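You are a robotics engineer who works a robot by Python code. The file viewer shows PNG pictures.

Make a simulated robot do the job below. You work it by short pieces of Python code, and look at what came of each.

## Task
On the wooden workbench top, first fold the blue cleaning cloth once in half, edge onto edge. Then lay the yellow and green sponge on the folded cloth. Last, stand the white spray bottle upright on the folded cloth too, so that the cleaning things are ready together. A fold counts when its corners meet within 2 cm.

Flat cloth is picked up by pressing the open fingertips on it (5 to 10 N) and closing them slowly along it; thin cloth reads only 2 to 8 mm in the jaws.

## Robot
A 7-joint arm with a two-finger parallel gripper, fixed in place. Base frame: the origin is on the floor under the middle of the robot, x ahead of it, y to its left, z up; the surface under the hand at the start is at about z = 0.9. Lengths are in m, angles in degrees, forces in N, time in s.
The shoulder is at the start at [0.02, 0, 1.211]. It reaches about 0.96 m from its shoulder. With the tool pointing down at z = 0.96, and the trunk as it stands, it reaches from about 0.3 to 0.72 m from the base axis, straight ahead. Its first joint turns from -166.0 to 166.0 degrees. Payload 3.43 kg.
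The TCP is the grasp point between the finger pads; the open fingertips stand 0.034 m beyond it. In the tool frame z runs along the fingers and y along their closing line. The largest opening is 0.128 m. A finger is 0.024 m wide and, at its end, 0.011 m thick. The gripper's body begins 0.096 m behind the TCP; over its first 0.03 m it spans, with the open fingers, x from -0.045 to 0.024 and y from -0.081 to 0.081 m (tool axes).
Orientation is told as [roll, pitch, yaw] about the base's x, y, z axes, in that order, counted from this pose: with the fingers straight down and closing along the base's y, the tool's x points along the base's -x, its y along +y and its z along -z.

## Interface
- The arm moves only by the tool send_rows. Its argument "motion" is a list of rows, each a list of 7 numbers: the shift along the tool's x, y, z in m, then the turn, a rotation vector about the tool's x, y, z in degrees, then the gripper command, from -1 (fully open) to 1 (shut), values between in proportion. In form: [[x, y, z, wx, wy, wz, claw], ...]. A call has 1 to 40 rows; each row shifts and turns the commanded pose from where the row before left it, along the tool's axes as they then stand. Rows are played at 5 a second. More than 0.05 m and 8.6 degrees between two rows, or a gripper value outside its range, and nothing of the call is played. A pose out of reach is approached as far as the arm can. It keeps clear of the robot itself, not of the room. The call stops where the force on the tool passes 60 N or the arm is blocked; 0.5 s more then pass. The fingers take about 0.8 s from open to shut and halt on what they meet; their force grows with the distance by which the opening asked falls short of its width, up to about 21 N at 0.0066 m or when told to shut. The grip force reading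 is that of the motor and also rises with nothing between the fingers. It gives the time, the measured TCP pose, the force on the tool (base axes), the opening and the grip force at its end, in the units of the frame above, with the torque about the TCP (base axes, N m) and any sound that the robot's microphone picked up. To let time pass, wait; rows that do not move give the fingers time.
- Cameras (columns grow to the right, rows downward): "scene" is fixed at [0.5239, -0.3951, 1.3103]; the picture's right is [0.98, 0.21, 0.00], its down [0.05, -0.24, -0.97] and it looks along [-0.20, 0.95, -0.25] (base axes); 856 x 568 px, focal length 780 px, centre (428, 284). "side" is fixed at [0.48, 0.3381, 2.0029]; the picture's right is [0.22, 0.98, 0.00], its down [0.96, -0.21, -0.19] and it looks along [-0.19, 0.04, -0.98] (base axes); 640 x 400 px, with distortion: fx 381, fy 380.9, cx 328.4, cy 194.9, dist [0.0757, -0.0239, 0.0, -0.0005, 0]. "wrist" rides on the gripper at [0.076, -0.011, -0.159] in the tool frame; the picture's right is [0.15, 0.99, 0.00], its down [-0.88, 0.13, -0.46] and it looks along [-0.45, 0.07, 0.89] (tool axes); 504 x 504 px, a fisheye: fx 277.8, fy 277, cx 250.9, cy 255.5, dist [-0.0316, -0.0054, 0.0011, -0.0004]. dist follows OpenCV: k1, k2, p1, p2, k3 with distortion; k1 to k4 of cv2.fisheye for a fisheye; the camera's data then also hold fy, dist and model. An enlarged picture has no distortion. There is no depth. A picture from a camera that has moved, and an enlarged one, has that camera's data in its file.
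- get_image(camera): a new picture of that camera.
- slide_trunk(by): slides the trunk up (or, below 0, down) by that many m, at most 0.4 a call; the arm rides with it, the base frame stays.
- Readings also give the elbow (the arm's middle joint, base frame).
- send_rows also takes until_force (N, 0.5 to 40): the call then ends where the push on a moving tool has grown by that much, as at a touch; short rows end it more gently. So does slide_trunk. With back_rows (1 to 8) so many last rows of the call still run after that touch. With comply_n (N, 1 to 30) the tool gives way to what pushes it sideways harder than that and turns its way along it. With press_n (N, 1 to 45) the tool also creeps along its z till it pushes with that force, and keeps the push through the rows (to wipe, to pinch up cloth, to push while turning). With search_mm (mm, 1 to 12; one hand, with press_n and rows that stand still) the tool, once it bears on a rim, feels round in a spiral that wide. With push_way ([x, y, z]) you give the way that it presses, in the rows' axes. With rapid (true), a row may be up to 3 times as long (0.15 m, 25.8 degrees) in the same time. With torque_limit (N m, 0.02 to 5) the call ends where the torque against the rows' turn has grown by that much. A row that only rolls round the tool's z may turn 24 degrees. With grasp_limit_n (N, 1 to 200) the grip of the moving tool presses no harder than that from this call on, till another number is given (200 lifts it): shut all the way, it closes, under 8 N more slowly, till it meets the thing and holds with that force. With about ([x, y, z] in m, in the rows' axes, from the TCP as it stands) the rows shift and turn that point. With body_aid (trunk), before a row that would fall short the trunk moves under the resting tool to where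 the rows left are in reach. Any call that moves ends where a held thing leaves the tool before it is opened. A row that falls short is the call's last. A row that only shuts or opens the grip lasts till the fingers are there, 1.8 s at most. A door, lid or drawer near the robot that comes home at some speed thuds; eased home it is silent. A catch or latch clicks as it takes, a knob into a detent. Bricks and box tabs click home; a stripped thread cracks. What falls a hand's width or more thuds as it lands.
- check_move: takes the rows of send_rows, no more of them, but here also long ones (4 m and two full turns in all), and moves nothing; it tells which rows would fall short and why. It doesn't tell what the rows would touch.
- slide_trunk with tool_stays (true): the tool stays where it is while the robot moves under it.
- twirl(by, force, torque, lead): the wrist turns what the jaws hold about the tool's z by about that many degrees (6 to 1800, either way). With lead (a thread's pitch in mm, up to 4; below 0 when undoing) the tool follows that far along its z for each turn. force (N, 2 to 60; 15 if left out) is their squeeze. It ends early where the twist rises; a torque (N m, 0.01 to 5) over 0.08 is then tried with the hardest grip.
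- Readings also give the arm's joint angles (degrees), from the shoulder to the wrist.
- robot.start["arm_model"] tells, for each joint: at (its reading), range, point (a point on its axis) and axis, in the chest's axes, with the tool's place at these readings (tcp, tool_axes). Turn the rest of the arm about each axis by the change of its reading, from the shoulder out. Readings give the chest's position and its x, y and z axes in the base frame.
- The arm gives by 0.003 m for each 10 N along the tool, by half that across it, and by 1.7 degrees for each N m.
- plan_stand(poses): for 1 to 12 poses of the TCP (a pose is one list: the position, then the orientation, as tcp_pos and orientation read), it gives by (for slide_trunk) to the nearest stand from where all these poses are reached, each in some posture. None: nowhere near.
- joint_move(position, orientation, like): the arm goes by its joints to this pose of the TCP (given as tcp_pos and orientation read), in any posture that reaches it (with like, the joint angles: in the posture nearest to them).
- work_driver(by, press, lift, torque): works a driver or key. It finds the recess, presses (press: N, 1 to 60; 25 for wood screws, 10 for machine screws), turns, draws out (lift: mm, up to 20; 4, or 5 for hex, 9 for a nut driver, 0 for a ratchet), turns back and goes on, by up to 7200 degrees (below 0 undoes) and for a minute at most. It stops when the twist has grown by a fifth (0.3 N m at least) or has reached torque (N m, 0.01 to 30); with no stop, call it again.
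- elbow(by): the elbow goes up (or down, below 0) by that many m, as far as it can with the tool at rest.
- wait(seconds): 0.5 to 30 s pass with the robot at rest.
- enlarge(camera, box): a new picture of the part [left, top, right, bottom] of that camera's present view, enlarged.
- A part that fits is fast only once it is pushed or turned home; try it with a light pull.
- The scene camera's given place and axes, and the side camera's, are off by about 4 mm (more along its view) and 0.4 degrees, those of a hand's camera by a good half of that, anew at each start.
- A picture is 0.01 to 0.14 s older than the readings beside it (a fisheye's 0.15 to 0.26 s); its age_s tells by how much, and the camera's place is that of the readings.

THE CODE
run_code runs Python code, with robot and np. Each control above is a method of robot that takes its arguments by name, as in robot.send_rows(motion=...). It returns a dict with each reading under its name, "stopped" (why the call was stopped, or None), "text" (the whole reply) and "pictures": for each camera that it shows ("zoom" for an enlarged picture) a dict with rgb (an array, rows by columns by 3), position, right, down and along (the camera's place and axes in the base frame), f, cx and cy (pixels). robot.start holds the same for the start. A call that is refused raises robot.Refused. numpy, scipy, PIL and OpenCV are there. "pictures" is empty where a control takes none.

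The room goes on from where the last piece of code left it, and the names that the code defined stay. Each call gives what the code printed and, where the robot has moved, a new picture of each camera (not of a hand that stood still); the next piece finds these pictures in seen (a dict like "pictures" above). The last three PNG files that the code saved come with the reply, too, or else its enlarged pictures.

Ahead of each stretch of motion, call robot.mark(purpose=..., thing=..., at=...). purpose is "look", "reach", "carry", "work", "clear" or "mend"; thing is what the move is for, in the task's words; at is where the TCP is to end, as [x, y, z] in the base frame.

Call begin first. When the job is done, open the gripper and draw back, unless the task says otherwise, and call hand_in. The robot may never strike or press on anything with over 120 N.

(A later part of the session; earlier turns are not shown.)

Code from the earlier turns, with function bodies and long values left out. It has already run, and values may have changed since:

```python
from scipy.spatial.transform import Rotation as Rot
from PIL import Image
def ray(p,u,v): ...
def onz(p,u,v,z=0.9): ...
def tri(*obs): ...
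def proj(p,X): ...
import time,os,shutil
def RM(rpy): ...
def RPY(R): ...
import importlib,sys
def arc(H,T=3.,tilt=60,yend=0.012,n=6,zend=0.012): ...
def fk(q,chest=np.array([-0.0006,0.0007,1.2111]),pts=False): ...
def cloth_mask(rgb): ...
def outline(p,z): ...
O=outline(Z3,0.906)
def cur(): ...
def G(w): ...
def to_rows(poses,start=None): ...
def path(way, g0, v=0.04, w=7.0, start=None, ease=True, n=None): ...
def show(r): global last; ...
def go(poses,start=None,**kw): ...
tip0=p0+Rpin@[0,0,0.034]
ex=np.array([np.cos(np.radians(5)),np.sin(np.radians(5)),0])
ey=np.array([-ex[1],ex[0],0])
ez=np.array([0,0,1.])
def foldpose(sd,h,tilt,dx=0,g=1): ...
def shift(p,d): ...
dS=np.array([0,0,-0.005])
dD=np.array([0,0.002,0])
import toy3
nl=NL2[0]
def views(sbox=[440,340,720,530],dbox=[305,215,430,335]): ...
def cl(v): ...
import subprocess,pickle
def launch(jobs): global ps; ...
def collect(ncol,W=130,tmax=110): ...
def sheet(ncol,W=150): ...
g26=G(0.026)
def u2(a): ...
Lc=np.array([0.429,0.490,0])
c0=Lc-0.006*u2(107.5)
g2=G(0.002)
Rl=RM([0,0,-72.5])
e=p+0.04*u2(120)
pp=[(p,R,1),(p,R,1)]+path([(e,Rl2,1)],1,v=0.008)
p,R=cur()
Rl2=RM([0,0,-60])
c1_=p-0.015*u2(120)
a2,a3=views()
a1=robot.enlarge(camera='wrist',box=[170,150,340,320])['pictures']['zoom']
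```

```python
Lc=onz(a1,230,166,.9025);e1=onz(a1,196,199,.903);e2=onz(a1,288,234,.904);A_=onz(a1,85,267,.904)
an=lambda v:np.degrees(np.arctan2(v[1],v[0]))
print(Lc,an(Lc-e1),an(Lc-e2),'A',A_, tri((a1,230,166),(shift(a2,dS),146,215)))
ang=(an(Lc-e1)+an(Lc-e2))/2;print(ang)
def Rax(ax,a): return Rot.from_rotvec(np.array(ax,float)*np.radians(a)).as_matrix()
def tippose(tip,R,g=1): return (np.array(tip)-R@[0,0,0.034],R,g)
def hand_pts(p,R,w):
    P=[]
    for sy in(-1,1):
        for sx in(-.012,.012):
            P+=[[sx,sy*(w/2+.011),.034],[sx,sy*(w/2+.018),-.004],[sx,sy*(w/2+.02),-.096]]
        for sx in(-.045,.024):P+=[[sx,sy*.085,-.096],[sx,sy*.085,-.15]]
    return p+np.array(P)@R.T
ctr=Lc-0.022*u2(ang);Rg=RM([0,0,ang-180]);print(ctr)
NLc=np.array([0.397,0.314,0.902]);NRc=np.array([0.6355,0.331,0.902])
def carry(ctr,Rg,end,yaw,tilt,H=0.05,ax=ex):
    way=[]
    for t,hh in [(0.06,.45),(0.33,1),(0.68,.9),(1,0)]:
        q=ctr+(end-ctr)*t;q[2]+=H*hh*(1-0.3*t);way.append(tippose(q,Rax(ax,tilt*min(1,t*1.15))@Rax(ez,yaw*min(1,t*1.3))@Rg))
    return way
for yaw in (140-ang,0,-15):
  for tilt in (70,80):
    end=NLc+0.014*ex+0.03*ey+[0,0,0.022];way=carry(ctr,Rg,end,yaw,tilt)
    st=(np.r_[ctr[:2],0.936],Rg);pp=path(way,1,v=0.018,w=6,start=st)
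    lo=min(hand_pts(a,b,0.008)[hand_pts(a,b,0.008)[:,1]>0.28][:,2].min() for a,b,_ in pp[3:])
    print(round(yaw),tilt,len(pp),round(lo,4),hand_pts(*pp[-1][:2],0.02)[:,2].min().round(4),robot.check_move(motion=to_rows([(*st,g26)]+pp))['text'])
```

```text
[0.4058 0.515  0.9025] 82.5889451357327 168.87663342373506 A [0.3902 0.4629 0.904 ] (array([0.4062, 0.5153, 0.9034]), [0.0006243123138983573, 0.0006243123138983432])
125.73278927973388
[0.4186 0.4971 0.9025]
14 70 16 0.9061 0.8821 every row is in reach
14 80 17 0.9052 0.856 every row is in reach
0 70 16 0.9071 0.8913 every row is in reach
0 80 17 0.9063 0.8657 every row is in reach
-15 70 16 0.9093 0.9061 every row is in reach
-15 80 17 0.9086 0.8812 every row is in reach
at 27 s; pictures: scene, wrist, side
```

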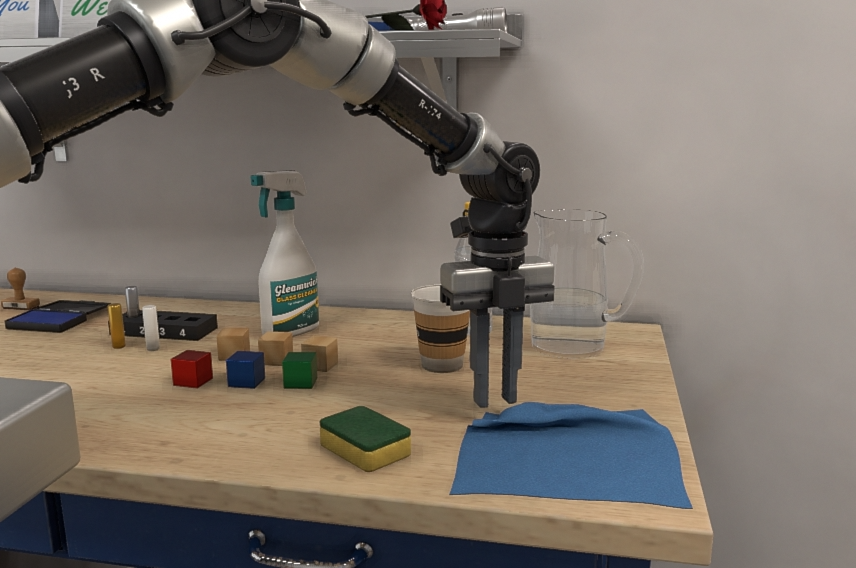

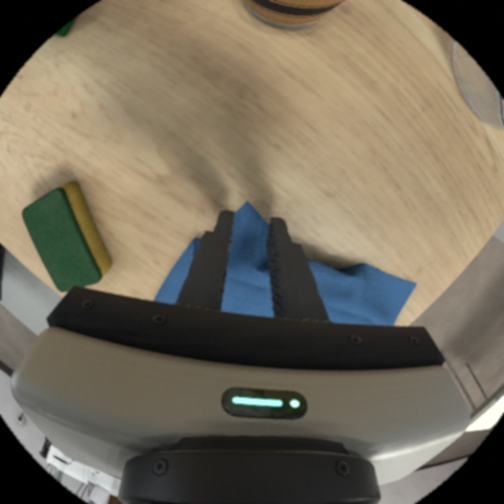

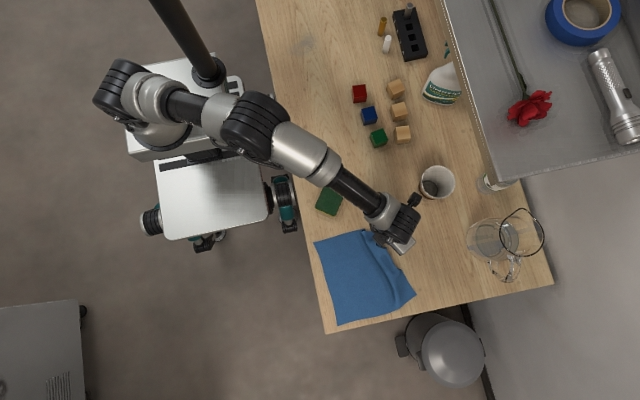

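```python
robot.mark(purpose='reach',thing='left corner of the blue cleaning cloth',at=[float(ctr[0]),float(ctr[1]),0.936])
xy=np.r_[ctr[:2],0]
r=go([(xy+[0,0.003,0.953],RM([0,0,-57]),g26),(xy+[0,0,0.949],Rg,g26)]+[(xy+[0,0,z],Rg,g26) for z in (0.945,0.941,0.938,0.935,0.933,0.931)],until_force=3)
if r['stopped'] and r['tcp_pos'][2]<0.942:
    robot.mark(purpose='work',thing='blue cleaning cloth',at=r['tcp_pos'])
    rows=[[0,0,0,0,0,0,g26]]*3+[[0,0,0,0,0,0,float(g)] for g in np.linspace(g26,1,9)[1:]]+[[0,0,0,0,0,0,1]]
    r=robot.send_rows(motion=rows,press_n=7);show(r)
a2,a3=views()
a1=robot.enlarge(camera='wrist',box=[170,150,340,320])['pictures']['zoom']
```

```text
{'stopped': "stopped in row 8: the force on the tool changed by as much as was asked; the commanded pose now lies on the row's line, as far along as the tool got", 'clock': 29.6, 'tcp_pos': [0.418, 0.4972, 0.9351], 'orientation': [0.1, 0.3, -54.3], 'force': [0.4, -0.5, 0.8], 'torque': [0.0, 0.04, 0.02], 'width': 0.0259, 'grip_force': 0.0, 'joint angles': [-54.0, 60.3, -5.2, 65.0, 5.8, 54.9, 102.4], 'elbow': [0.2179, 0.2654, 1.3581], 'chest position': [-0.0006, 0.0007, 1.2111]}
{'stopped': None, 'clock': 32.3, 'tcp_pos': [0.4173, 0.4966, 0.9356], 'orientation': [0.6, 0.0, -54.4], 'force': [0.9, -0.8, 7.6], 'torque': [-0.03, -0.06, -0.01], 'width': 0.0022, 'grip_force': 16.6, 'joint angles': [-54.3, 60.1, -5.4, 65.6, 5.7, 54.0, 102.7], 'elbow': [0.2153, 0.2643, 1.3633], 'chest position': [-0.0009, 0.0003, 1.2111]}
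at 32 s; pictures: scene, wrist, side, 086_zoom.png, 087_zoom.png, 088_zoom.png
```

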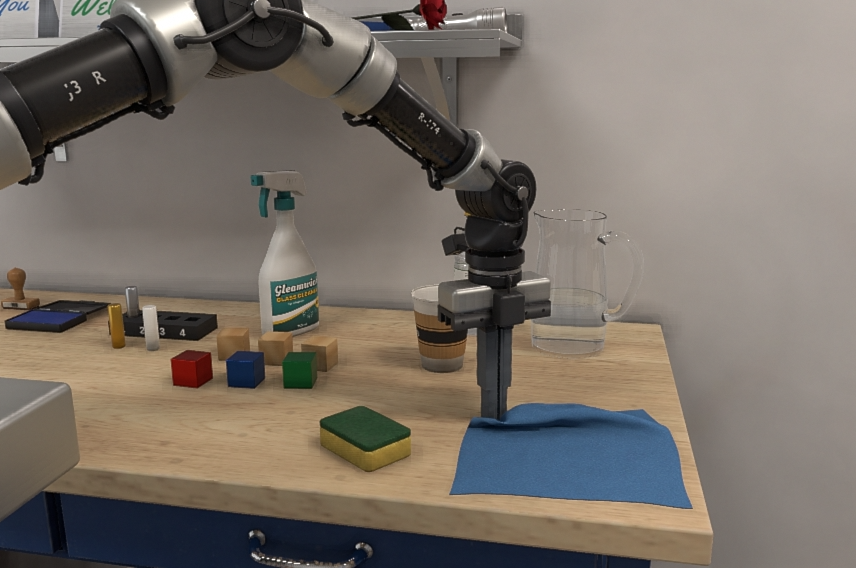

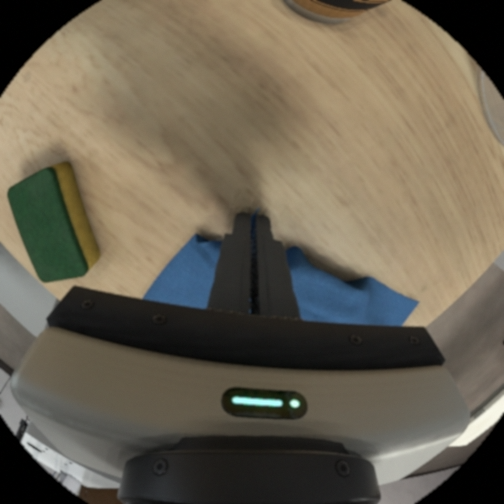

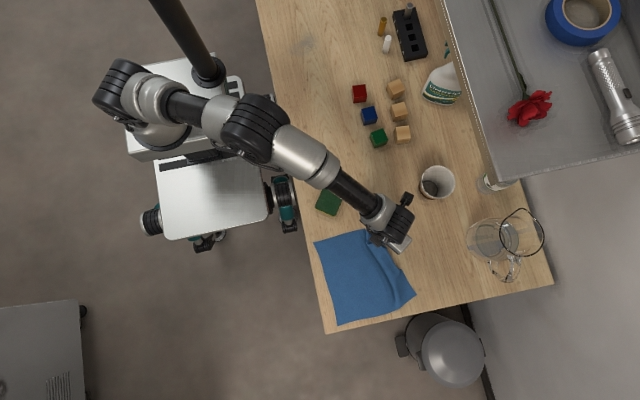

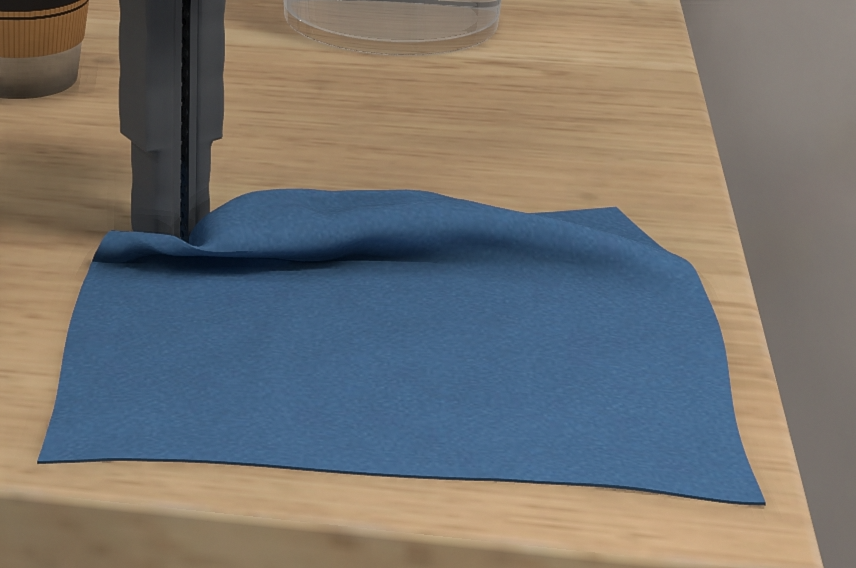

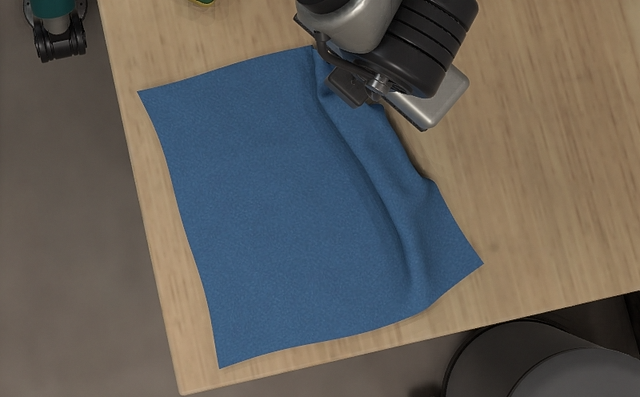

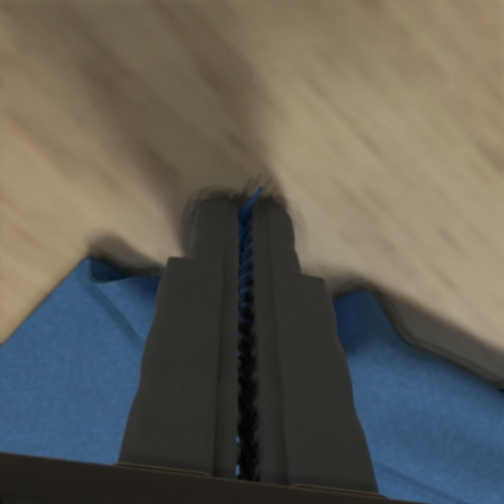

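```python
p,Rg1=cur();tipL=p+Rg1@[0,0,0.034]
end=NLc+0.014*ex+0.03*ey+[0,0,0.024];way=carry(tipL,Rg1,end,8,78)
robot.mark(purpose='work',thing='blue cleaning cloth',at=[float(v) for v in way[-1][0]])
r=go(path(way[:3],1,v=0.016,w=5))
a2,a3=views()
a1=robot.enlarge(camera='wrist',box=[130,100,400,370])['pictures']['zoom']
```

```text
{'stopped': None, 'clock': 35.8, 'tcp_pos': [0.4164, 0.3654, 0.9682], 'orientation': [48.2, 44.1, -27.2], 'force': [-0.2, -0.7, 0.0], 'torque': [0.02, 0.02, -0.01], 'width': 0.0021, 'grip_force': 16.7, 'joint angles': [27.2, 75.3, 58.4, 112.4, 24.1, 13.6, 23.6], 'elbow': [0.3506, -0.1336, 1.283], 'chest position': [-0.0006, 0.0005, 1.2111]}
at 36 s; pictures: scene, wrist, side, 091_zoom.png, 092_zoom.png, 093_zoom.png
```

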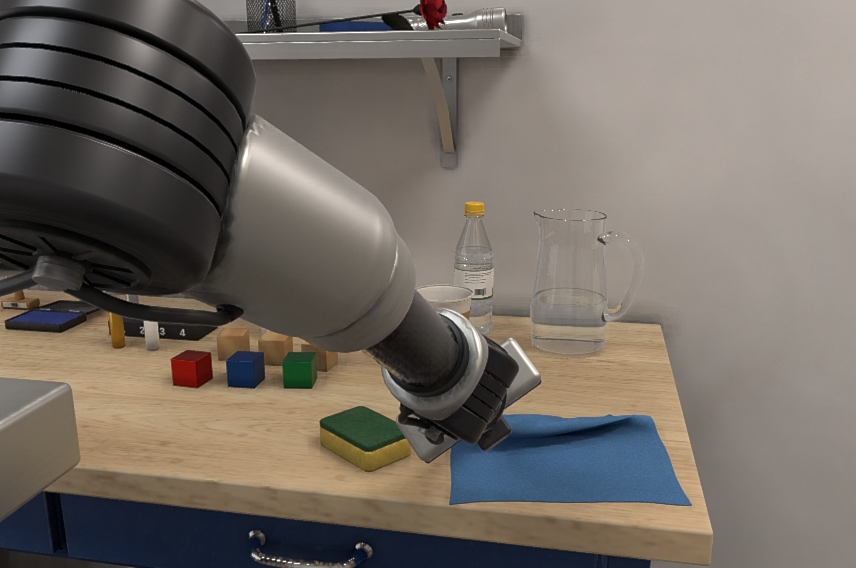

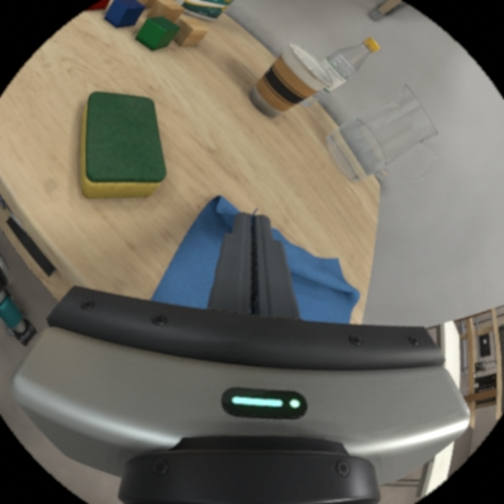

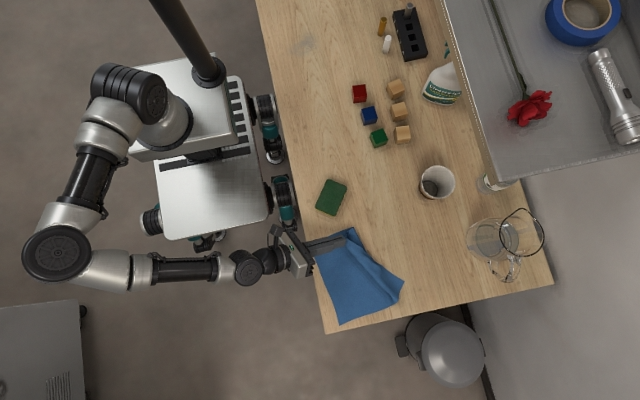

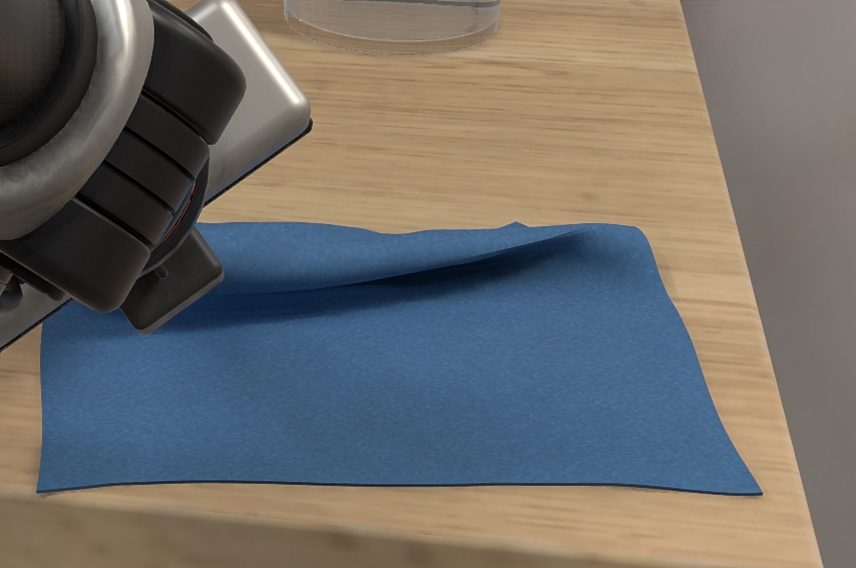

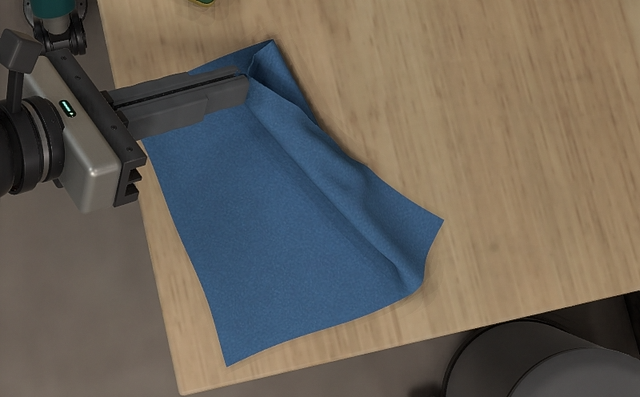

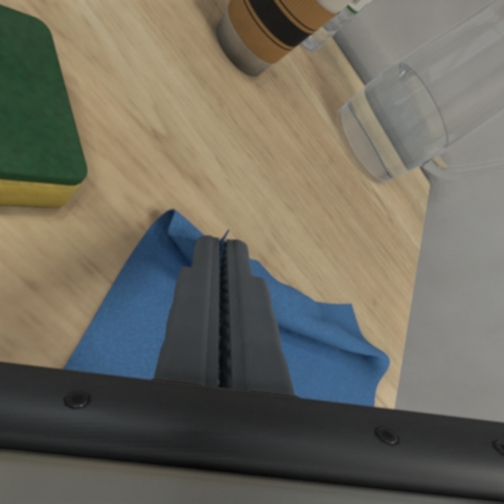

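```python
sS=lambda p:shift(p,dS);sD=lambda p:shift(p,dD)
NL_=onz(sS(a2),37,492,.900);NR_=tri((sS(a2),763,494),(sD(a3),227,366));A_=tri((sD(a3),274,40),(a1,172,210));Rc=tri((sD(a3),444,220),(sS(a2),516,222),(a1,352,304))
print('NL',NL_,'(before',onz(sS(a2),38,462,.900),')\nNR',NR_,'\nA',A_,'\nR',Rc)
p,R=cur();print('tip',p+R@[0,0,0.034])
print('bench edge',onz(sD(a3),99,0,.9),onz(sD(a3),180,393,.9),onz(sS(a2),0,497,.9))
b1=robot.enlarge(camera='side',box=[325,220,385,270])['pictures']['zoom']
```

```text
NL [0.4011 0.2913 0.9   ] (before [0.3979 0.3106 0.9   ] )
NR (array([0.6357, 0.3372, 0.9013]), [0.0011212933877407347, 0.0011212933877406495]) 
A (array([0.3806, 0.4358, 0.9125]), [0.00018921424986059057, 0.00018921424986060204]) 
R (array([0.5595, 0.5419, 0.9018]), [0.0005629818478940669, 0.0009980629992884047, 0.0010820190490327436])
tip [0.414  0.3952 0.9519]
bench edge [0.3126 0.2955 0.9   ] [0.6472 0.2947 0.9   ] [0.3896 0.2856 0.9   ]
at 36 s; pictures: 095_zoom.png
```

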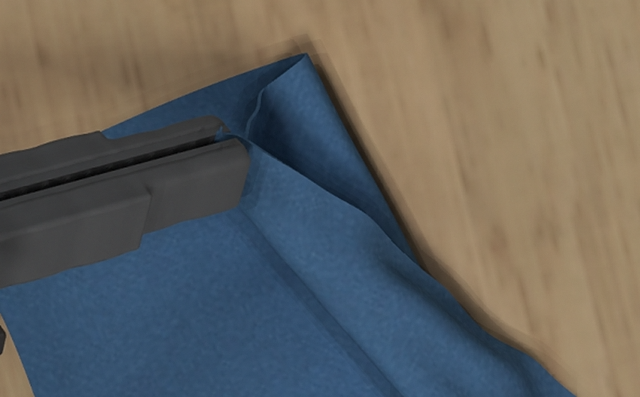

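```python
org=np.array([0.4005,0.301,0.9025])+0.12*ex;Bm=np.stack([ex,ey,ez],1)
T_=lambda v:((np.array(v,float)-org)@Bm)
TR=lambda R:Bm.T@R@Bm
Ot=np.array([T_(np.r_[q[:2]+[0,0.002],0.9025]) for q in O])[:,:2]
cn=[T_([0.4005,0.301,0.9025])[:2],T_([0.6362,0.3215,0.9025])[:2],T_([0.6175,0.5595,0.9025])[:2],T_([0.381,0.538,0.9025])[:2]]
def edge(a,b,N=17):
    d=b-a;Ln=np.linalg.norm(d);d=d/Ln;n=np.array([-d[1],d[0]]);s_=(Ot-a)@d/Ln;o_=(Ot-a)@n;m=(abs(o_)<0.015)&(s_>0.06)&(s_<0.94)
    Bs=lambda s:np.stack([np.sin(np.pi*k*s) for k in(1,2,3,4)],1);cf=np.linalg.lstsq(Bs(s_[m]),o_[m],rcond=None)[0];t=np.linspace(0,1,N)
    return a+np.outer(t*Ln,d)+np.outer(Bs(t)@cf,n)
eb,et,el_,er=edge(cn[0],cn[1]),edge(cn[3],cn[2]),edge(cn[0],cn[3]),edge(cn[1],cn[2]);t=np.linspace(0,1,17);U,V=t[None,:,None],t[:,None,None]
X0=(1-V)*eb[None]+V*et[None]+(1-U)*el_[:,None]+U*er[:,None]-((1-U)*(1-V)*cn[0]+U*(1-V)*cn[1]+U*V*cn[2]+(1-U)*V*cn[3])
Rc5=onz(sD(a3),484,264,0.902)
def ncl(a,b):return nl+a/1000*ex+b/1000*ey
obs=[{'NL':[0.397,0.312,0],'NR':[0.6355,0.331,0],'L':ncl(55,166),'R':ncl(181,183)},{'L':ncl(52,170),'R':ncl(194,210)},{'L':ncl(49,175),'R':ncl(205,220)},{'L':ncl(47,174),'R':ncl(207,222)},
     {'NL':[0.397,0.312,0],'NR':[0.6355,0.331,0],'L':[0.4058,0.515,0],'R':Rc5},{'NL':[0.401,0.292,0],'NR':[0.6357,0.337,0],'R':Rc[0]}]
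obs=[{k:T_(v)[:2] for k,v in o_.items()} for o_ in obs]
hist=dict(X0=X0,obs=obs,tip0=T_(tip0),drag=T_(0.04*u2(120)+org),way=[(T_(a+b@[0,0,0.034]),TR(b@Rg1.T)) for a,b,_ in way],tipL=T_(tipL),Lc=T_(Lc))
pickle.dump(hist,open('hist.pk','wb'));print(hist['tip0'],X0[-1,8],hist['tipL'],Rc5,obs[-1])
src=open('toy3.py').read().replace("s.x=np.stack([ii*h-L/2,jj*h,0*ii*1.0],-1).reshape(-1,3);","s.x=np.concatenate([HIST['X0'],0*ii[...,None]*1.0],-1).reshape(-1,3);").replace("def closest_bary","import pickle\nHIST=pickle.load(open('hist.pk','rb'))\ndef closest_bary",1).replace("s.l0>1.1*h","s.l0>1.17*h")
src=src.replace("s.p=np.array([0,0.24-0.026,0.])","s.p=np.r_[s.x[s.I[-1,m],0],HIST['tip0'][1],0.]").replace("return (np.array([dx,0.214-sd,h]),Rx(tilt))","return (np.array([HIST['X0'][-1,8,0]+dx,HIST['tip0'][1]-sd,h]),Rx(tilt))")
src+=open('toy4.py').read().replace('from toy3 import *','')+r'''
def feat(c):
    I=c.I;return dict(NL=c.x[I[0,0],:2].copy(),NR=c.x[I[0,-1],:2].copy(),L=c.x[I[-1,0],:2].copy(),R=c.x[I[-1,-1],:2].copy())
def replay(kw,cut=1e9):
    c=start(kw);I=c.I;res=[];xs=[]
    def rec():
        f=feat(c);res.extend([(f[k]-v)*1000*(2 if k[0]=='N' else 1) for k,v in HIST['obs'][len(xs)].items()]);xs.append(c.x.copy())
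        return (np.array(res)**2).sum()>cut
    if rec():return None
    for way in ([fp(.076,.012,17)],[fp(.048,.010,8)]):
        c.move(way,v=0.06,w=20);c.settle(0.3)
        if rec():return None
    c.pin=None;c.settle(0.7,hold=False)
    if rec():return None
    k,p,ang,nz=corner_info(c,-1)
    if nz<0:return None
    c.pin=np.array([I[-1,0],I[-1,1],I[-2,0]]);c.p=p.copy();c.R=np.eye(3);c.loc=c.x[c.pin]-p;c.loc[:,2]=0
    e=HIST['Lc'].copy();e[2]=0;c.move([(e,Rz(121-ang))],v=0.04);c.settle(0.3);c.pin=None;c.settle(0.4,hold=False)
    if rec():return None
    pinch_corner(c,-1,depth=0.021,w=0.028);c.move(HIST['way'][:3],v=0.075,w=25);c.settle(0.4)
    rec();return np.array(res),xs,c
'''
open('toy5.py','w').write(src)
open('fit.py','w').write(r'''
import sys,time
from toy5 import *
me=sys.argv[1];rng=np.random.default_rng(int(me));out=[];t0=time.time();n=0;TT=float(sys.argv[2])
lo=np.log([.009,8,1,.15,.15,.7]);hi=np.log([.024,400,200,.9,1.,10])
while time.time()-t0<TT:
    n+=1
    if len(out)>4 and time.time()-t0>TT*.4:
        b=out[int(rng.integers(min(5,len(out))))][1];z=np.log([b[k] for k in('lg','Ks','Kd','mu','muc','damp')])+rng.normal(size=6)*(hi-lo)*.1;dg=b['diag']
    else:z=rng.uniform(lo,hi);dg=int(rng.choice([1,1,1,2,3,0,0]))
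    v=np.exp(np.clip(z,lo,hi));kw=dict(lg=float(v[0]),Ks=float(v[1]),Kd=float(min(v[1],v[2])),mu=float(v[3]),muc=float(v[4]),damp=float(v[5]),diag=dg)
    try:
        r=replay(kw,out[7][0]**2*38 if len(out)>7 else 38*25**2)
        if r is None:continue
        e=float(np.sqrt((r[0]**2).mean()));out.append((e,kw,r[0],r[1],r[2].T));out.sort(key=lambda a:a[0]);out=out[:12]
        pickle.dump(r[2],open('st_%.4f.pk'%e,'wb'))
        pickle.dump((n,out),open('g%s.tmp'%me,'wb'));os.replace('g%s.tmp'%me,'g%s.pk'%me)
    except Exception as ex_:open('err%s.txt'%me,'a').write(repr(ex_)+'\n')
''')
ps=[subprocess.Popen([sys.executable,'fit.py',str(k),'1100']) for k in(1,2)]
time.sleep(100)
def best(n=8,pic=True):
    Gs=[pickle.load(open(f,'rb')) for f in('g1.pk','g2.pk') if os.path.exists(f)];F=sorted(sum([g[1] for g in Gs],[]),key=lambda a:a[0]);print([g[0] for g in Gs],[p.poll() for p in ps])
    for f in F[:n]:print(round(f[0],1),{k:round(v,4) for k,v in f[1].items()},f[2][-3:].round().tolist())
    if pic and F:Image.fromarray(np.hstack([np.vstack([toy3.draw(f[3][k],f[4],160,sc=6.3) for k in(0,3,4,5)]) for f in F[:n]])).save('sim1.png')
    return F
F=best(pic=False);print([open(f).read()[:300] for f in('err1.txt','err2.txt') if os.path.exists(f)])
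```

```text
[0.0013 0.2234 0.0013] [-0.0001  0.2456] [-0.0859  0.1936 -0.0009] [0.6011 0.5658 0.902 ] {'NL': array([-0.1203, -0.009 ]), 'NR': array([0.1174, 0.0154]), 'R': array([0.0594, 0.2261])}
[10, 8] [None, None]
15.2 {'lg': 0.0143, 'Ks': 23.3717, 'Kd': 1.0383, 'mu': 0.477, 'muc': 0.5878, 'damp': 6.458, 'diag': 0} [[1.0, 15.0], [0.0, -16.0], [-3.0, -0.0]]
19.6 {'lg': 0.0095, 'Ks': 23.456, 'Kd': 23.456, 'mu': 0.4108, 'muc': 0.1994, 'damp': 2.2118, 'diag': 1} [[4.0, 25.0], [2.0, -2.0], [5.0, -17.0]]
23.2 {'lg': 0.0138, 'Ks': 262.4093, 'Kd': 25.8334, 'mu': 0.6629, 'muc': 0.3859, 'damp': 4.4146, 'diag': 3} [[-0.0, 41.0], [-2.0, 6.0], [16.0, -33.0]]
24.7 {'lg': 0.0096, 'Ks': 98.3303, 'Kd': 91.6081, 'mu': 0.434, 'muc': 0.2457, 'damp': 6.5325, 'diag': 3} [[4.0, -3.0], [-3.0, 27.0], [-23.0, -23.0]]
25.3 {'lg': 0.0126, 'Ks': 59.0712, 'Kd': 59.0712, 'mu': 0.602, 'muc': 0.2743, 'damp': 8.1748, 'diag': 1} [[0.0, 41.0], [1.0, 2.0], [-8.0, -2.0]]
26.0 {'lg': 0.0153, 'Ks': 23.6331, 'Kd': 2.3424, 'mu': 0.8528, 'muc': 0.3993, 'damp': 0.9526, 'diag': 1} [[1.0, 22.0], [-2.0, -26.0], [17.0, -41.0]]
26.4 {'lg': 0.015, 'Ks': 18.64, 'Kd': 1.705, 'mu': 0.1607, 'muc': 0.5681, 'damp': 2.3563, 'diag': 1} [[38.0, -49.0], [30.0, -10.0], [-12.0, -2.0]]
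27.1 {'lg': 0.0207, 'Ks': 99.5332, 'Kd': 8.6192, 'mu': 0.3785, 'muc': 0.4624, 'damp': 6.9304, 'diag': 3} [[53.0, -52.0], [39.0, 10.0], [-15.0, 9.0]]
[]
at 36 s; pictures: none, as the robot has not moved
```

```python
time.sleep(170);print([p.poll() for p in ps])
```

```text
[None, None]
at 36 s; pictures: none, as the robot has not moved
```

```python
time.sleep(170);print([p.poll() for p in ps])
```

```text
[None, None]
at 36 s; pictures: none, as the robot has not moved
```

```python
time.sleep(170);F=best(pic=False)
```

```text
[55, 56] [None, None]
13.6 {'lg': 0.0134, 'Ks': 22.6269, 'Kd': 1.5978, 'mu': 0.632, 'muc': 0.3584, 'damp': 9.5577, 'diag': 0} [[1.0, 19.0], [-1.0, -23.0], [0.0, -0.0]]
13.9 {'lg': 0.0138, 'Ks': 22.346, 'Kd': 1.0, 'mu': 0.4741, 'muc': 0.4284, 'damp': 9.3514, 'diag': 0} [[2.0, 16.0], [0.0, -16.0], [-4.0, 1.0]]
14.4 {'lg': 0.0096, 'Ks': 10.9058, 'Kd': 3.0396, 'mu': 0.239, 'muc': 0.1843, 'damp': 0.7807, 'diag': 2} [[2.0, 18.0], [1.0, -16.0], [3.0, -7.0]]
15.2 {'lg': 0.0145, 'Ks': 28.0975, 'Kd': 1.0, 'mu': 0.6326, 'muc': 0.4933, 'damp': 7.637, 'diag': 0} [[1.0, 20.0], [-1.0, -21.0], [-1.0, -3.0]]
15.2 {'lg': 0.0143, 'Ks': 23.3717, 'Kd': 1.0383, 'mu': 0.477, 'muc': 0.5878, 'damp': 6.458, 'diag': 0} [[1.0, 15.0], [0.0, -16.0], [-3.0, -0.0]]
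15.4 {'lg': 0.0113, 'Ks': 10.3315, 'Kd': 2.4448, 'mu': 0.2851, 'muc': 0.1773, 'damp': 1.0452, 'diag': 2} [[2.0, 16.0], [1.0, -20.0], [-1.0, -2.0]]
16.3 {'lg': 0.0155, 'Ks': 27.7633, 'Kd': 1.2928, 'mu': 0.8426, 'muc': 0.32, 'damp': 8.1857, 'diag': 0} [[1.0, 18.0], [-1.0, -24.0], [2.0, -2.0]]
16.6 {'lg': 0.0125, 'Ks': 21.3974, 'Kd': 1.0, 'mu': 0.5708, 'muc': 0.6041, 'damp': 7.951, 'diag': 0} [[1.0, 20.0], [-2.0, -25.0], [1.0, -3.0]]
at 36 s; pictures: none, as the robot has not moved
```

```python
p,R=cur()
e=tippose([0.398,0.462,0.998],R)
robot.mark(purpose='mend',thing='blue cleaning cloth',at=[float(v) for v in e[0]])
r=go(path([tippose([0.407,0.415,0.985],R),e],1,v=0.016))
a2,a3=views([440,320,720,530])
a1=robot.enlarge(camera='wrist',box=[100,150,400,350])['pictures']['zoom']
```

```text
{'stopped': None, 'clock': 37.8, 'tcp_pos': [0.3993, 0.4318, 1.0129], 'orientation': [47.9, 44.0, -27.4], 'force': [-1.0, -0.2, -0.3], 'torque': [-0.02, 0.01, 0.02], 'width': 0.0021, 'grip_force': 16.1, 'joint angles': [19.2, 70.7, 62.3, 112.0, 28.5, 8.8, 28.7], 'elbow': [0.3565, -0.0855, 1.3131], 'chest position': [-0.0006, 0.0007, 1.2111]}
at 38 s; pictures: scene, wrist, side, 097_zoom.png, 098_zoom.png, 099_zoom.png
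```

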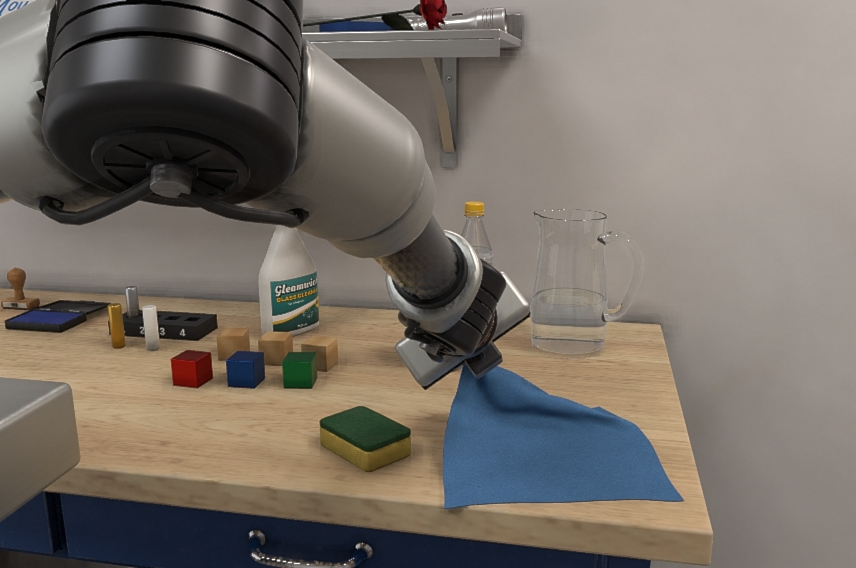

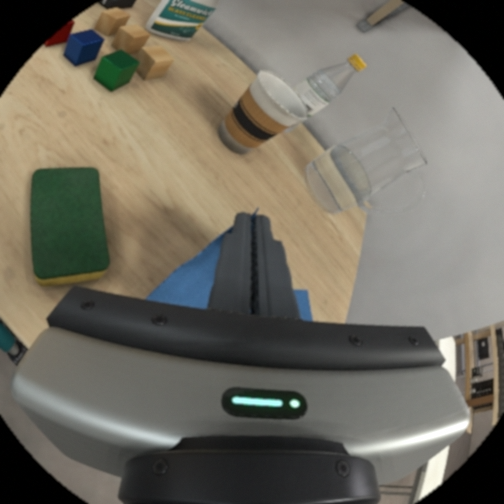

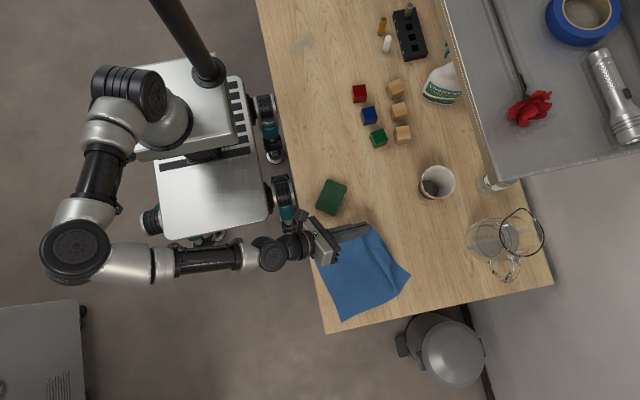

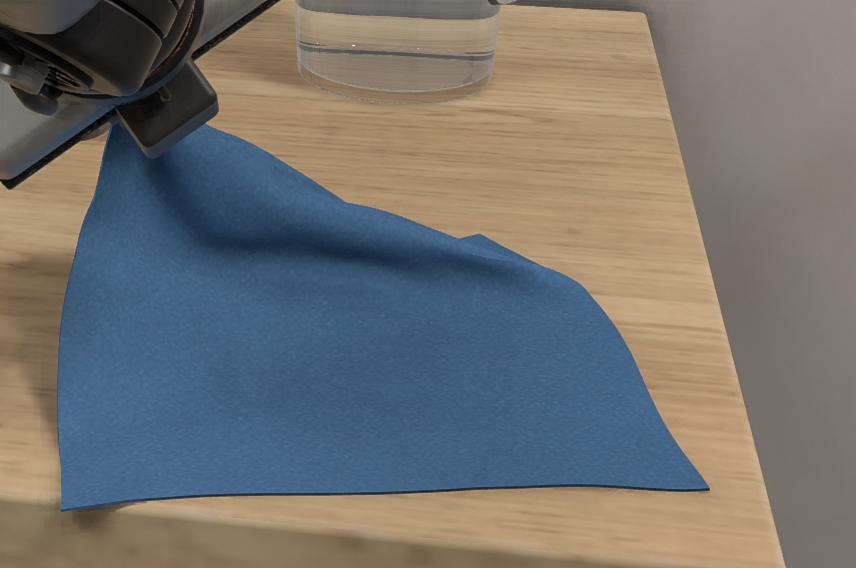

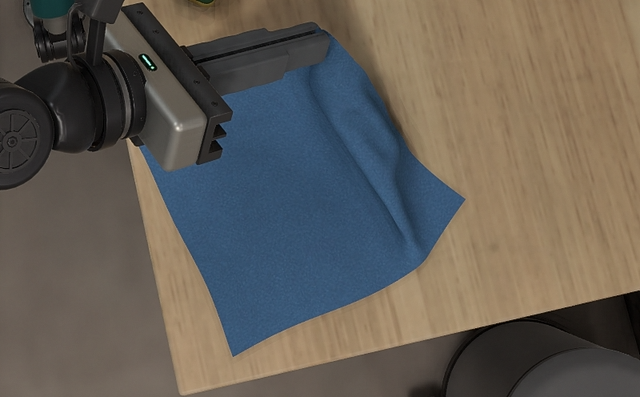

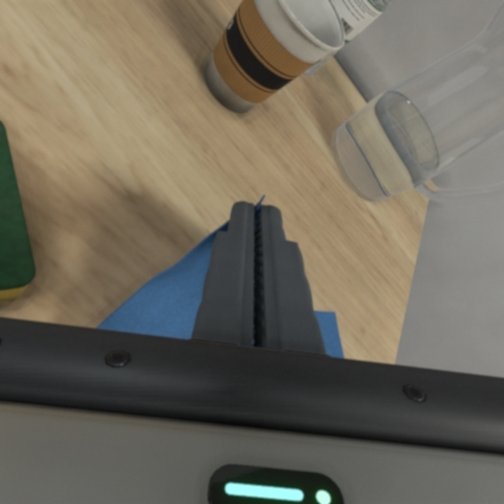

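```python
NL7=onz(sS(a2),62,510,.900);NR7=tri((sS(a2),709,489),(sD(a3),233,356));R7=tri((sD(a3),466,199),(sS(a2),479,234),(a1,335,312))
print('NL',NL7,'\nNR',NR7,'\nR',R7, np.linalg.norm(NL7-NR7[0]),an(NR7[0]-NL7))
p,R=cur();tip7=p+R@[0,0,0.034];print(tip7)
F=best()
```

```text
NL [0.398 0.283 0.9  ] 
NR (array([0.6288, 0.3438, 0.9016]), [0.0009129546145299082, 0.0009129546145299143]) 
R (array([0.5463, 0.5648, 0.9015]), [5.8975391400187485e-05, 0.0010421323784000854, 0.0010064323505411157]) 0.23864629635183354 14.765248858640158
[0.3969 0.4615 0.9965]
[59, 63] [None, None]
13.6 {'lg': 0.0134, 'Ks': 22.6269, 'Kd': 1.5978, 'mu': 0.632, 'muc': 0.3584, 'damp': 9.5577, 'diag': 0} [[1.0, 19.0], [-1.0, -23.0], [0.0, -0.0]]
13.9 {'lg': 0.0138, 'Ks': 22.346, 'Kd': 1.0, 'mu': 0.4741, 'muc': 0.4284, 'damp': 9.3514, 'diag': 0} [[2.0, 16.0], [0.0, -16.0], [-4.0, 1.0]]
14.4 {'lg': 0.0096, 'Ks': 10.9058, 'Kd': 3.0396, 'mu': 0.239, 'muc': 0.1843, 'damp': 0.7807, 'diag': 2} [[2.0, 18.0], [1.0, -16.0], [3.0, -7.0]]
14.6 {'lg': 0.009, 'Ks': 11.1559, 'Kd': 2.2267, 'mu': 0.2427, 'muc': 0.1678, 'damp': 0.8419, 'diag': 2} [[1.0, 19.0], [0.0, -19.0], [-5.0, 1.0]]
15.2 {'lg': 0.0145, 'Ks': 28.0975, 'Kd': 1.0, 'mu': 0.6326, 'muc': 0.4933, 'damp': 7.637, 'diag': 0} [[1.0, 20.0], [-1.0, -21.0], [-1.0, -3.0]]
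15.2 {'lg': 0.0143, 'Ks': 23.3717, 'Kd': 1.0383, 'mu': 0.477, 'muc': 0.5878, 'damp': 6.458, 'diag': 0} [[1.0, 15.0], [0.0, -16.0], [-3.0, -0.0]]
15.4 {'lg': 0.0113, 'Ks': 10.3315, 'Kd': 2.4448, 'mu': 0.2851, 'muc': 0.1773, 'damp': 1.0452, 'diag': 2} [[2.0, 16.0], [1.0, -20.0], [-1.0, -2.0]]
15.5 {'lg': 0.0095, 'Ks': 8.0, 'Kd': 2.0161, 'mu': 0.2241, 'muc': 0.1917, 'damp': 0.7, 'diag': 2} [[1.0, 17.0], [1.0, -20.0], [-4.0, 5.0]]
at 38 s; pictures: sim1.png
```

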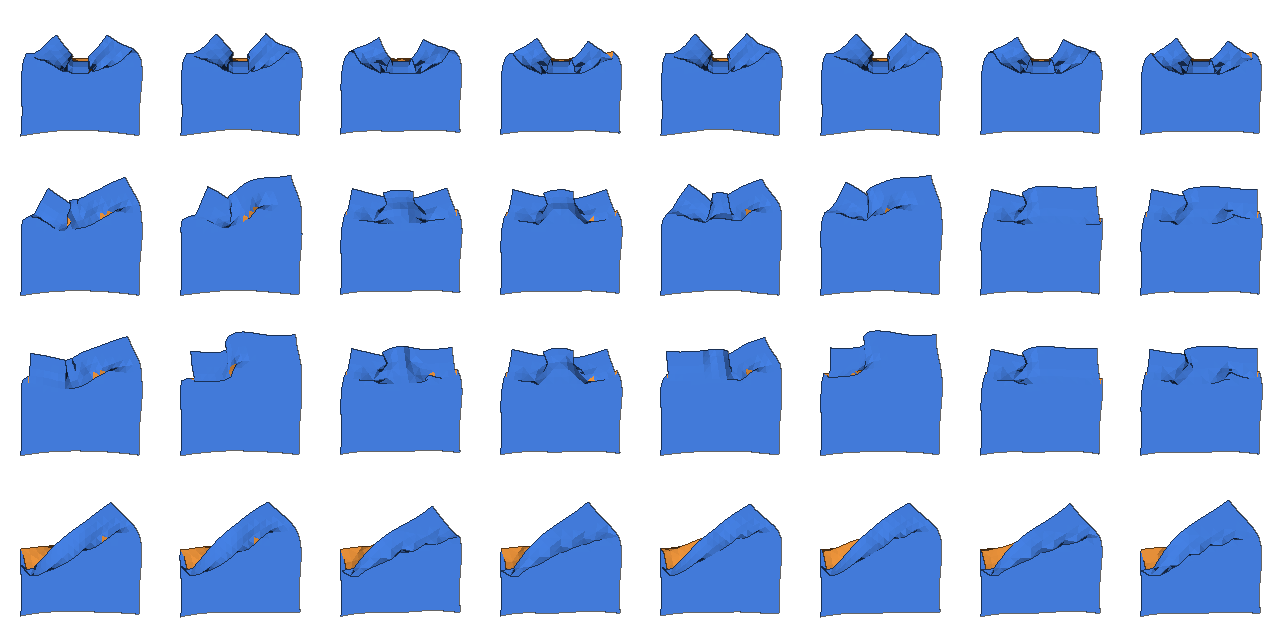

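```python
for q in ps:q.kill()
hist['obs']=hist['obs'][:6]+[{k:T_(v)[:2] for k,v in dict(NL=NL7,NR=NR7[0],R=R7[0]).items()}]
hist['way2']=[(T_([0.407,0.415,0.985]),hist['way'][2][1]),(T_(tip7),hist['way'][2][1])]
pickle.dump(hist,open('hist.pk','wb'))
s5=open('toy5.py').read().replace("    rec();return np.array(res),xs,c","    if rec():return None\n    c.move(HIST['way2'],v=0.07);c.settle(0.4)\n    rec();return np.array(res),xs,c").replace("*1000*(2 if k[0]=='N' else 1)","*1000*(2 if k[0]=='N' else 0.7)")
open('toy5.py','w').write(s5)
sf=open('fit.py').read().replace("lo=np.log([.009,8,1,.15,.15,.7]);hi=np.log([.024,400,200,.9,1.,10])","lo=np.log([.008,10,8,.12,.15,.7]);hi=np.log([.022,300,300,.55,1.,10])").replace("*38","*44").replace("38*25","44*25").replace("[1,1,1,2,3,0,0]","[1,1,1,0,0,2]")
open('fit.py','w').write(sf)
for f in os.listdir('.'):
    if f.startswith('st_') or f in('g1.pk','g2.pk'):os.remove(f)
ps=[subprocess.Popen([sys.executable,'fit.py',str(k),'900']) for k in(1,2)]
time.sleep(175)
```

```text
at 38 s; pictures: none, as the robot has not moved
```

```python
time.sleep(178)
```

```text
at 38 s; pictures: none, as the robot has not moved
```

```python
time.sleep(178)
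```

```text
at 38 s; pictures: none, as the robot has not moved
```

```python
time.sleep(178)
```

```text
at 38 s; pictures: none, as the robot has not moved
```

```python
time.sleep(150)
def best(n=8,pic=True):
    Gs=[pickle.load(open(f,'rb')) for f in('g1.pk','g2.pk') if os.path.exists(f)];F=sorted(sum([g[1] for g in Gs],[]),key=lambda a:a[0]);print([g[0] for g in Gs],[p.poll() for p in ps])
    for f in F[:n]:print(round(f[0],1),{k:round(v,4) for k,v in f[1].items()},f[2][-6:].round().astype(int).tolist())
    if pic and F:Image.fromarray(np.hstack([np.vstack([toy3.draw(f[3][k],f[4],160,sc=6.3) for k in(0,3,4,5,6)]) for f in F[:n]])).save('sim1.png')
    return F
F=best()
```

```text
[53, 54] [None, None]
12.0 {'lg': 0.008, 'Ks': 22.4619, 'Kd': 17.5733, 'mu': 0.2626, 'muc': 0.1549, 'damp': 1.4558, 'diag': 1} [[3, 11], [1, 3], [0, -11], [11, 14], [12, 1], [3, -26]]
12.4 {'lg': 0.0093, 'Ks': 20.4187, 'Kd': 20.4187, 'mu': 0.1901, 'muc': 0.4802, 'damp': 1.4954, 'diag': 1} [[5, 3], [2, 0], [1, -11], [11, -4], [7, 3], [-7, -8]]
12.5 {'lg': 0.0094, 'Ks': 22.7941, 'Kd': 15.1956, 'mu': 0.2323, 'muc': 0.1857, 'damp': 1.9538, 'diag': 1} [[5, 13], [1, -1], [1, -12], [11, 10], [9, 3], [-6, -5]]
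12.5 {'lg': 0.0083, 'Ks': 52.4534, 'Kd': 8.8818, 'mu': 0.1734, 'muc': 0.492, 'damp': 1.104, 'diag': 1} [[9, -12], [3, 6], [-13, 0], [7, 4], [6, -3], [-9, -13]]
12.6 {'lg': 0.008, 'Ks': 29.1413, 'Kd': 8.0, 'mu': 0.1574, 'muc': 0.4507, 'damp': 1.4803, 'diag': 1} [[5, -5], [0, 5], [-2, -10], [8, 5], [6, -1], [2, -26]]
12.6 {'lg': 0.0118, 'Ks': 20.2746, 'Kd': 13.9637, 'mu': 0.2058, 'muc': 0.2484, 'damp': 1.8233, 'diag': 1} [[2, 7], [0, -2], [-9, 1], [15, -3], [14, 0], [-2, 2]]
12.8 {'lg': 0.0092, 'Ks': 33.0994, 'Kd': 8.0, 'mu': 0.1913, 'muc': 0.4107, 'damp': 1.2801, 'diag': 1} [[5, -1], [1, 4], [-1, -10], [15, 1], [12, -2], [3, -26]]
12.8 {'lg': 0.008, 'Ks': 34.2346, 'Kd': 8.0, 'mu': 0.1735, 'muc': 0.4481, 'damp': 1.6839, 'diag': 1} [[6, -4], [2, 6], [-2, -10], [12, 4], [10, 0], [2, -26]]
at 38 s; pictures: sim1.png
```

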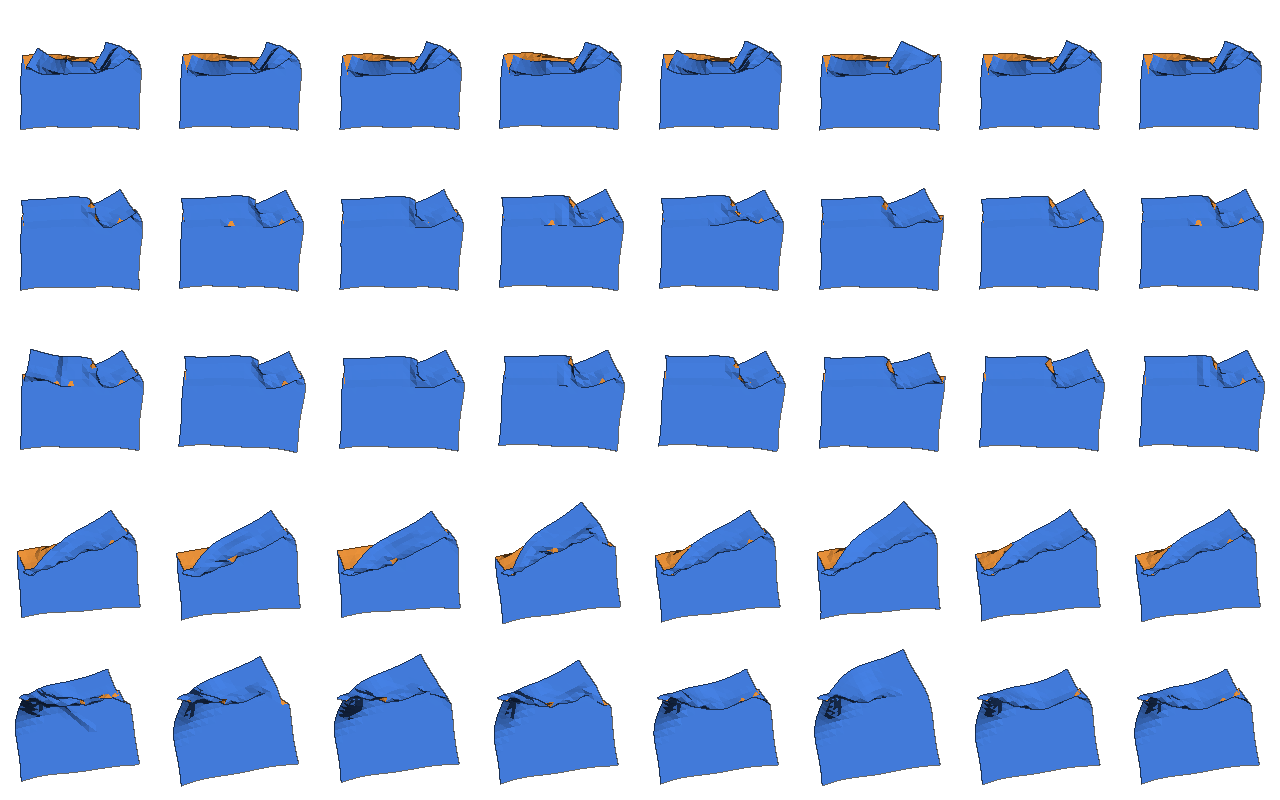

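```python
for q in ps:q.kill()
ensf=['st_%.4f.pk'%f[0] for f in F[:8]];ensf=[ensf[k] for k in(1,2,5,3)];pickle.dump(ensf,open('ensf.pk','wb'))
open('job.py','w').write(r'''
import sys,time
from toy5 import *
ensf=pickle.load(open('ensf.pk','rb'));jobs=pickle.load(open('jobs.pk','rb'));w=int(sys.argv[1]);out={}
def frame(c):
    f=feat(c);d=f['NR']-f['NL'];return f,np.degrees(np.arctan2(d[1],d[0]))
def rel(c,side,way,yaw0,sn=None):
    # way rows: (inward, back from the lower corner, height, tilt, extra yaw)
    for a,b,h,tilt,yw in way:
        f,th=frame(c);p=np.r_[f['NL' if side<0 else 'NR'],0]+Rz(th)@[-side*a,b,h]
        c.move([(p,Rz(th)@Rx(tilt)@Rz(yaw0+yw))],v=0.08,w=40)
        if sn is not None:sn.append(c.x.copy())
def lowf(c):
    f,th=frame(c);return np.round(f['NL']*1000).astype(int).tolist(),round(th)
for j,(k,pre,wl,wr) in enumerate(jobs):
    if j%2!=w:continue
    c=pickle.load(open(ensf[k],'rb'));sn=[];log=[]
    c.move([(c.p+np.array(d),c.R) for d in pre],v=0.07);log.append(lowf(c));sn.append(c.x.copy())
    rel(c,-1,wl,8);c.settle(0.2);sn.append(c.x.copy());c.pin=None;c.settle(0.6,hold=False);log+=[lowf(c),c.err()];sn.append(c.x.copy())
    if wr:
        th=frame(c)[1];info=corner_info(c,1);yaw=pinch_corner(c,1,depth=0.021,w=0.028)
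        c.move([(c.p+[0,-0.003,0.025],Rx(8))],v=0.08)
        rel(c,1,wr,yaw);c.settle(0.2);sn.append(c.x.copy());c.pin=None;c.settle(0.7,hold=False);log+=[round(info[2]),lowf(c),c.err()];sn.append(c.x.copy())
    out[j]=(log,sn,c.T)
pickle.dump(out,open('out%d.pk'%w,'wb'))
''')
def collect(ncol,W=150,tmax=170):
    t0=time.time()
    while any(p.poll() is None for p in ps):
        time.sleep(2)
        if time.time()-t0>tmax:print('running');return
    o={**pickle.load(open('out0.pk','rb')),**pickle.load(open('out1.pk','rb'))};ims=[]
    for j in sorted(o):
        print(j,o[j][0]);ims.append(np.vstack([toy3.draw(x-[-0.02,0.035,0],o[j][2],W,sc=5.8)[4:-10] for x in o[j][1]]))
    Image.fromarray(np.vstack([np.hstack(ims[i:i+ncol]) for i in range(0,len(ims),ncol)])).save('sim1.png');return o
pre=[[0.02,0.05,-0.005]]
WL={'high':[(.015,.13,.105,75,0),(.015,.08,.08,78,0),(.015,.045,.045,78,0),(.015,.028,.022,78,0)],
 'mid':[(.015,.14,.07,70,0),(.015,.08,.06,78,0),(.015,.045,.04,78,0),(.015,.028,.022,78,0)],
 'low':[(.015,.15,.04,70,0),(.015,.08,.03,78,0),(.015,.045,.025,78,0),(.015,.028,.022,78,0)],
 'inside':[(.05,.14,.10,75,0),(.06,.08,.08,78,0),(.04,.04,.045,78,0),(.015,.028,.022,78,0)]}
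launch([(k,pre,wl,None) for wl in WL.values() for k in range(4)]);o=collect(8)
```

```text
0 [([-148, 30], -3), ([-71, -96], 47), [[-29, 36], [-128, 61], [-203, 98]]]
1 [([-141, 25], -1), ([-119, -52], 27), [[-20, 39], [-104, 73], [-178, 136]]]
2 [([-141, 21], 0), ([-50, -109], 51), [[-7, 45], [-111, 56], [-210, 84]]]
3 [([-150, 36], -5), ([-61, -105], 51), [[-55, 46], [-146, 65], [-208, 92]]]
4 [([-148, 30], -3), ([-99, -76], 32), [[-19, 42], [-108, 92], [-171, 147]]]
5 [([-141, 25], -1), ([-95, -67], 29), [[-22, 42], [-109, 96], [-168, 153]]]
6 [([-141, 21], 0), ([-55, -111], 48), [[-38, 48], [-103, 70], [-162, 102]]]
7 [([-150, 36], -5), ([-90, -91], 38), [[-43, 58], [-126, 98], [-180, 139]]]
8 [([-148, 30], -3), ([-28, -109], 49), [[-63, 57], [-149, 83], [-200, 114]]]
9 [([-141, 25], -1), ([-22, -107], 49), [[-59, 55], [-156, 81], [-208, 111]]]
10 [([-141, 21], 0), ([-74, -92], 39), [[-11, 31], [-48, 54], [-82, 90]]]
11 [([-150, 36], -5), ([-83, -90], 36), [[-61, 77], [-122, 106], [-172, 149]]]
12 [([-148, 30], -3), ([-150, 7], 3), [[14, 10], [-51, 106], [-94, 198]]]
13 [([-141, 25], -1), ([-141, 13], 2), [[6, 11], [-48, 103], [-80, 184]]]
14 [([-141, 21], 0), ([-129, -19], 11), [[-16, 61], [-24, 84], [-24, 90]]]
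15 [([-150, 36], -5), ([-152, 6], 3), [[7, 40], [-47, 114], [-86, 196]]]
at 38 s; pictures: sim1.png
```

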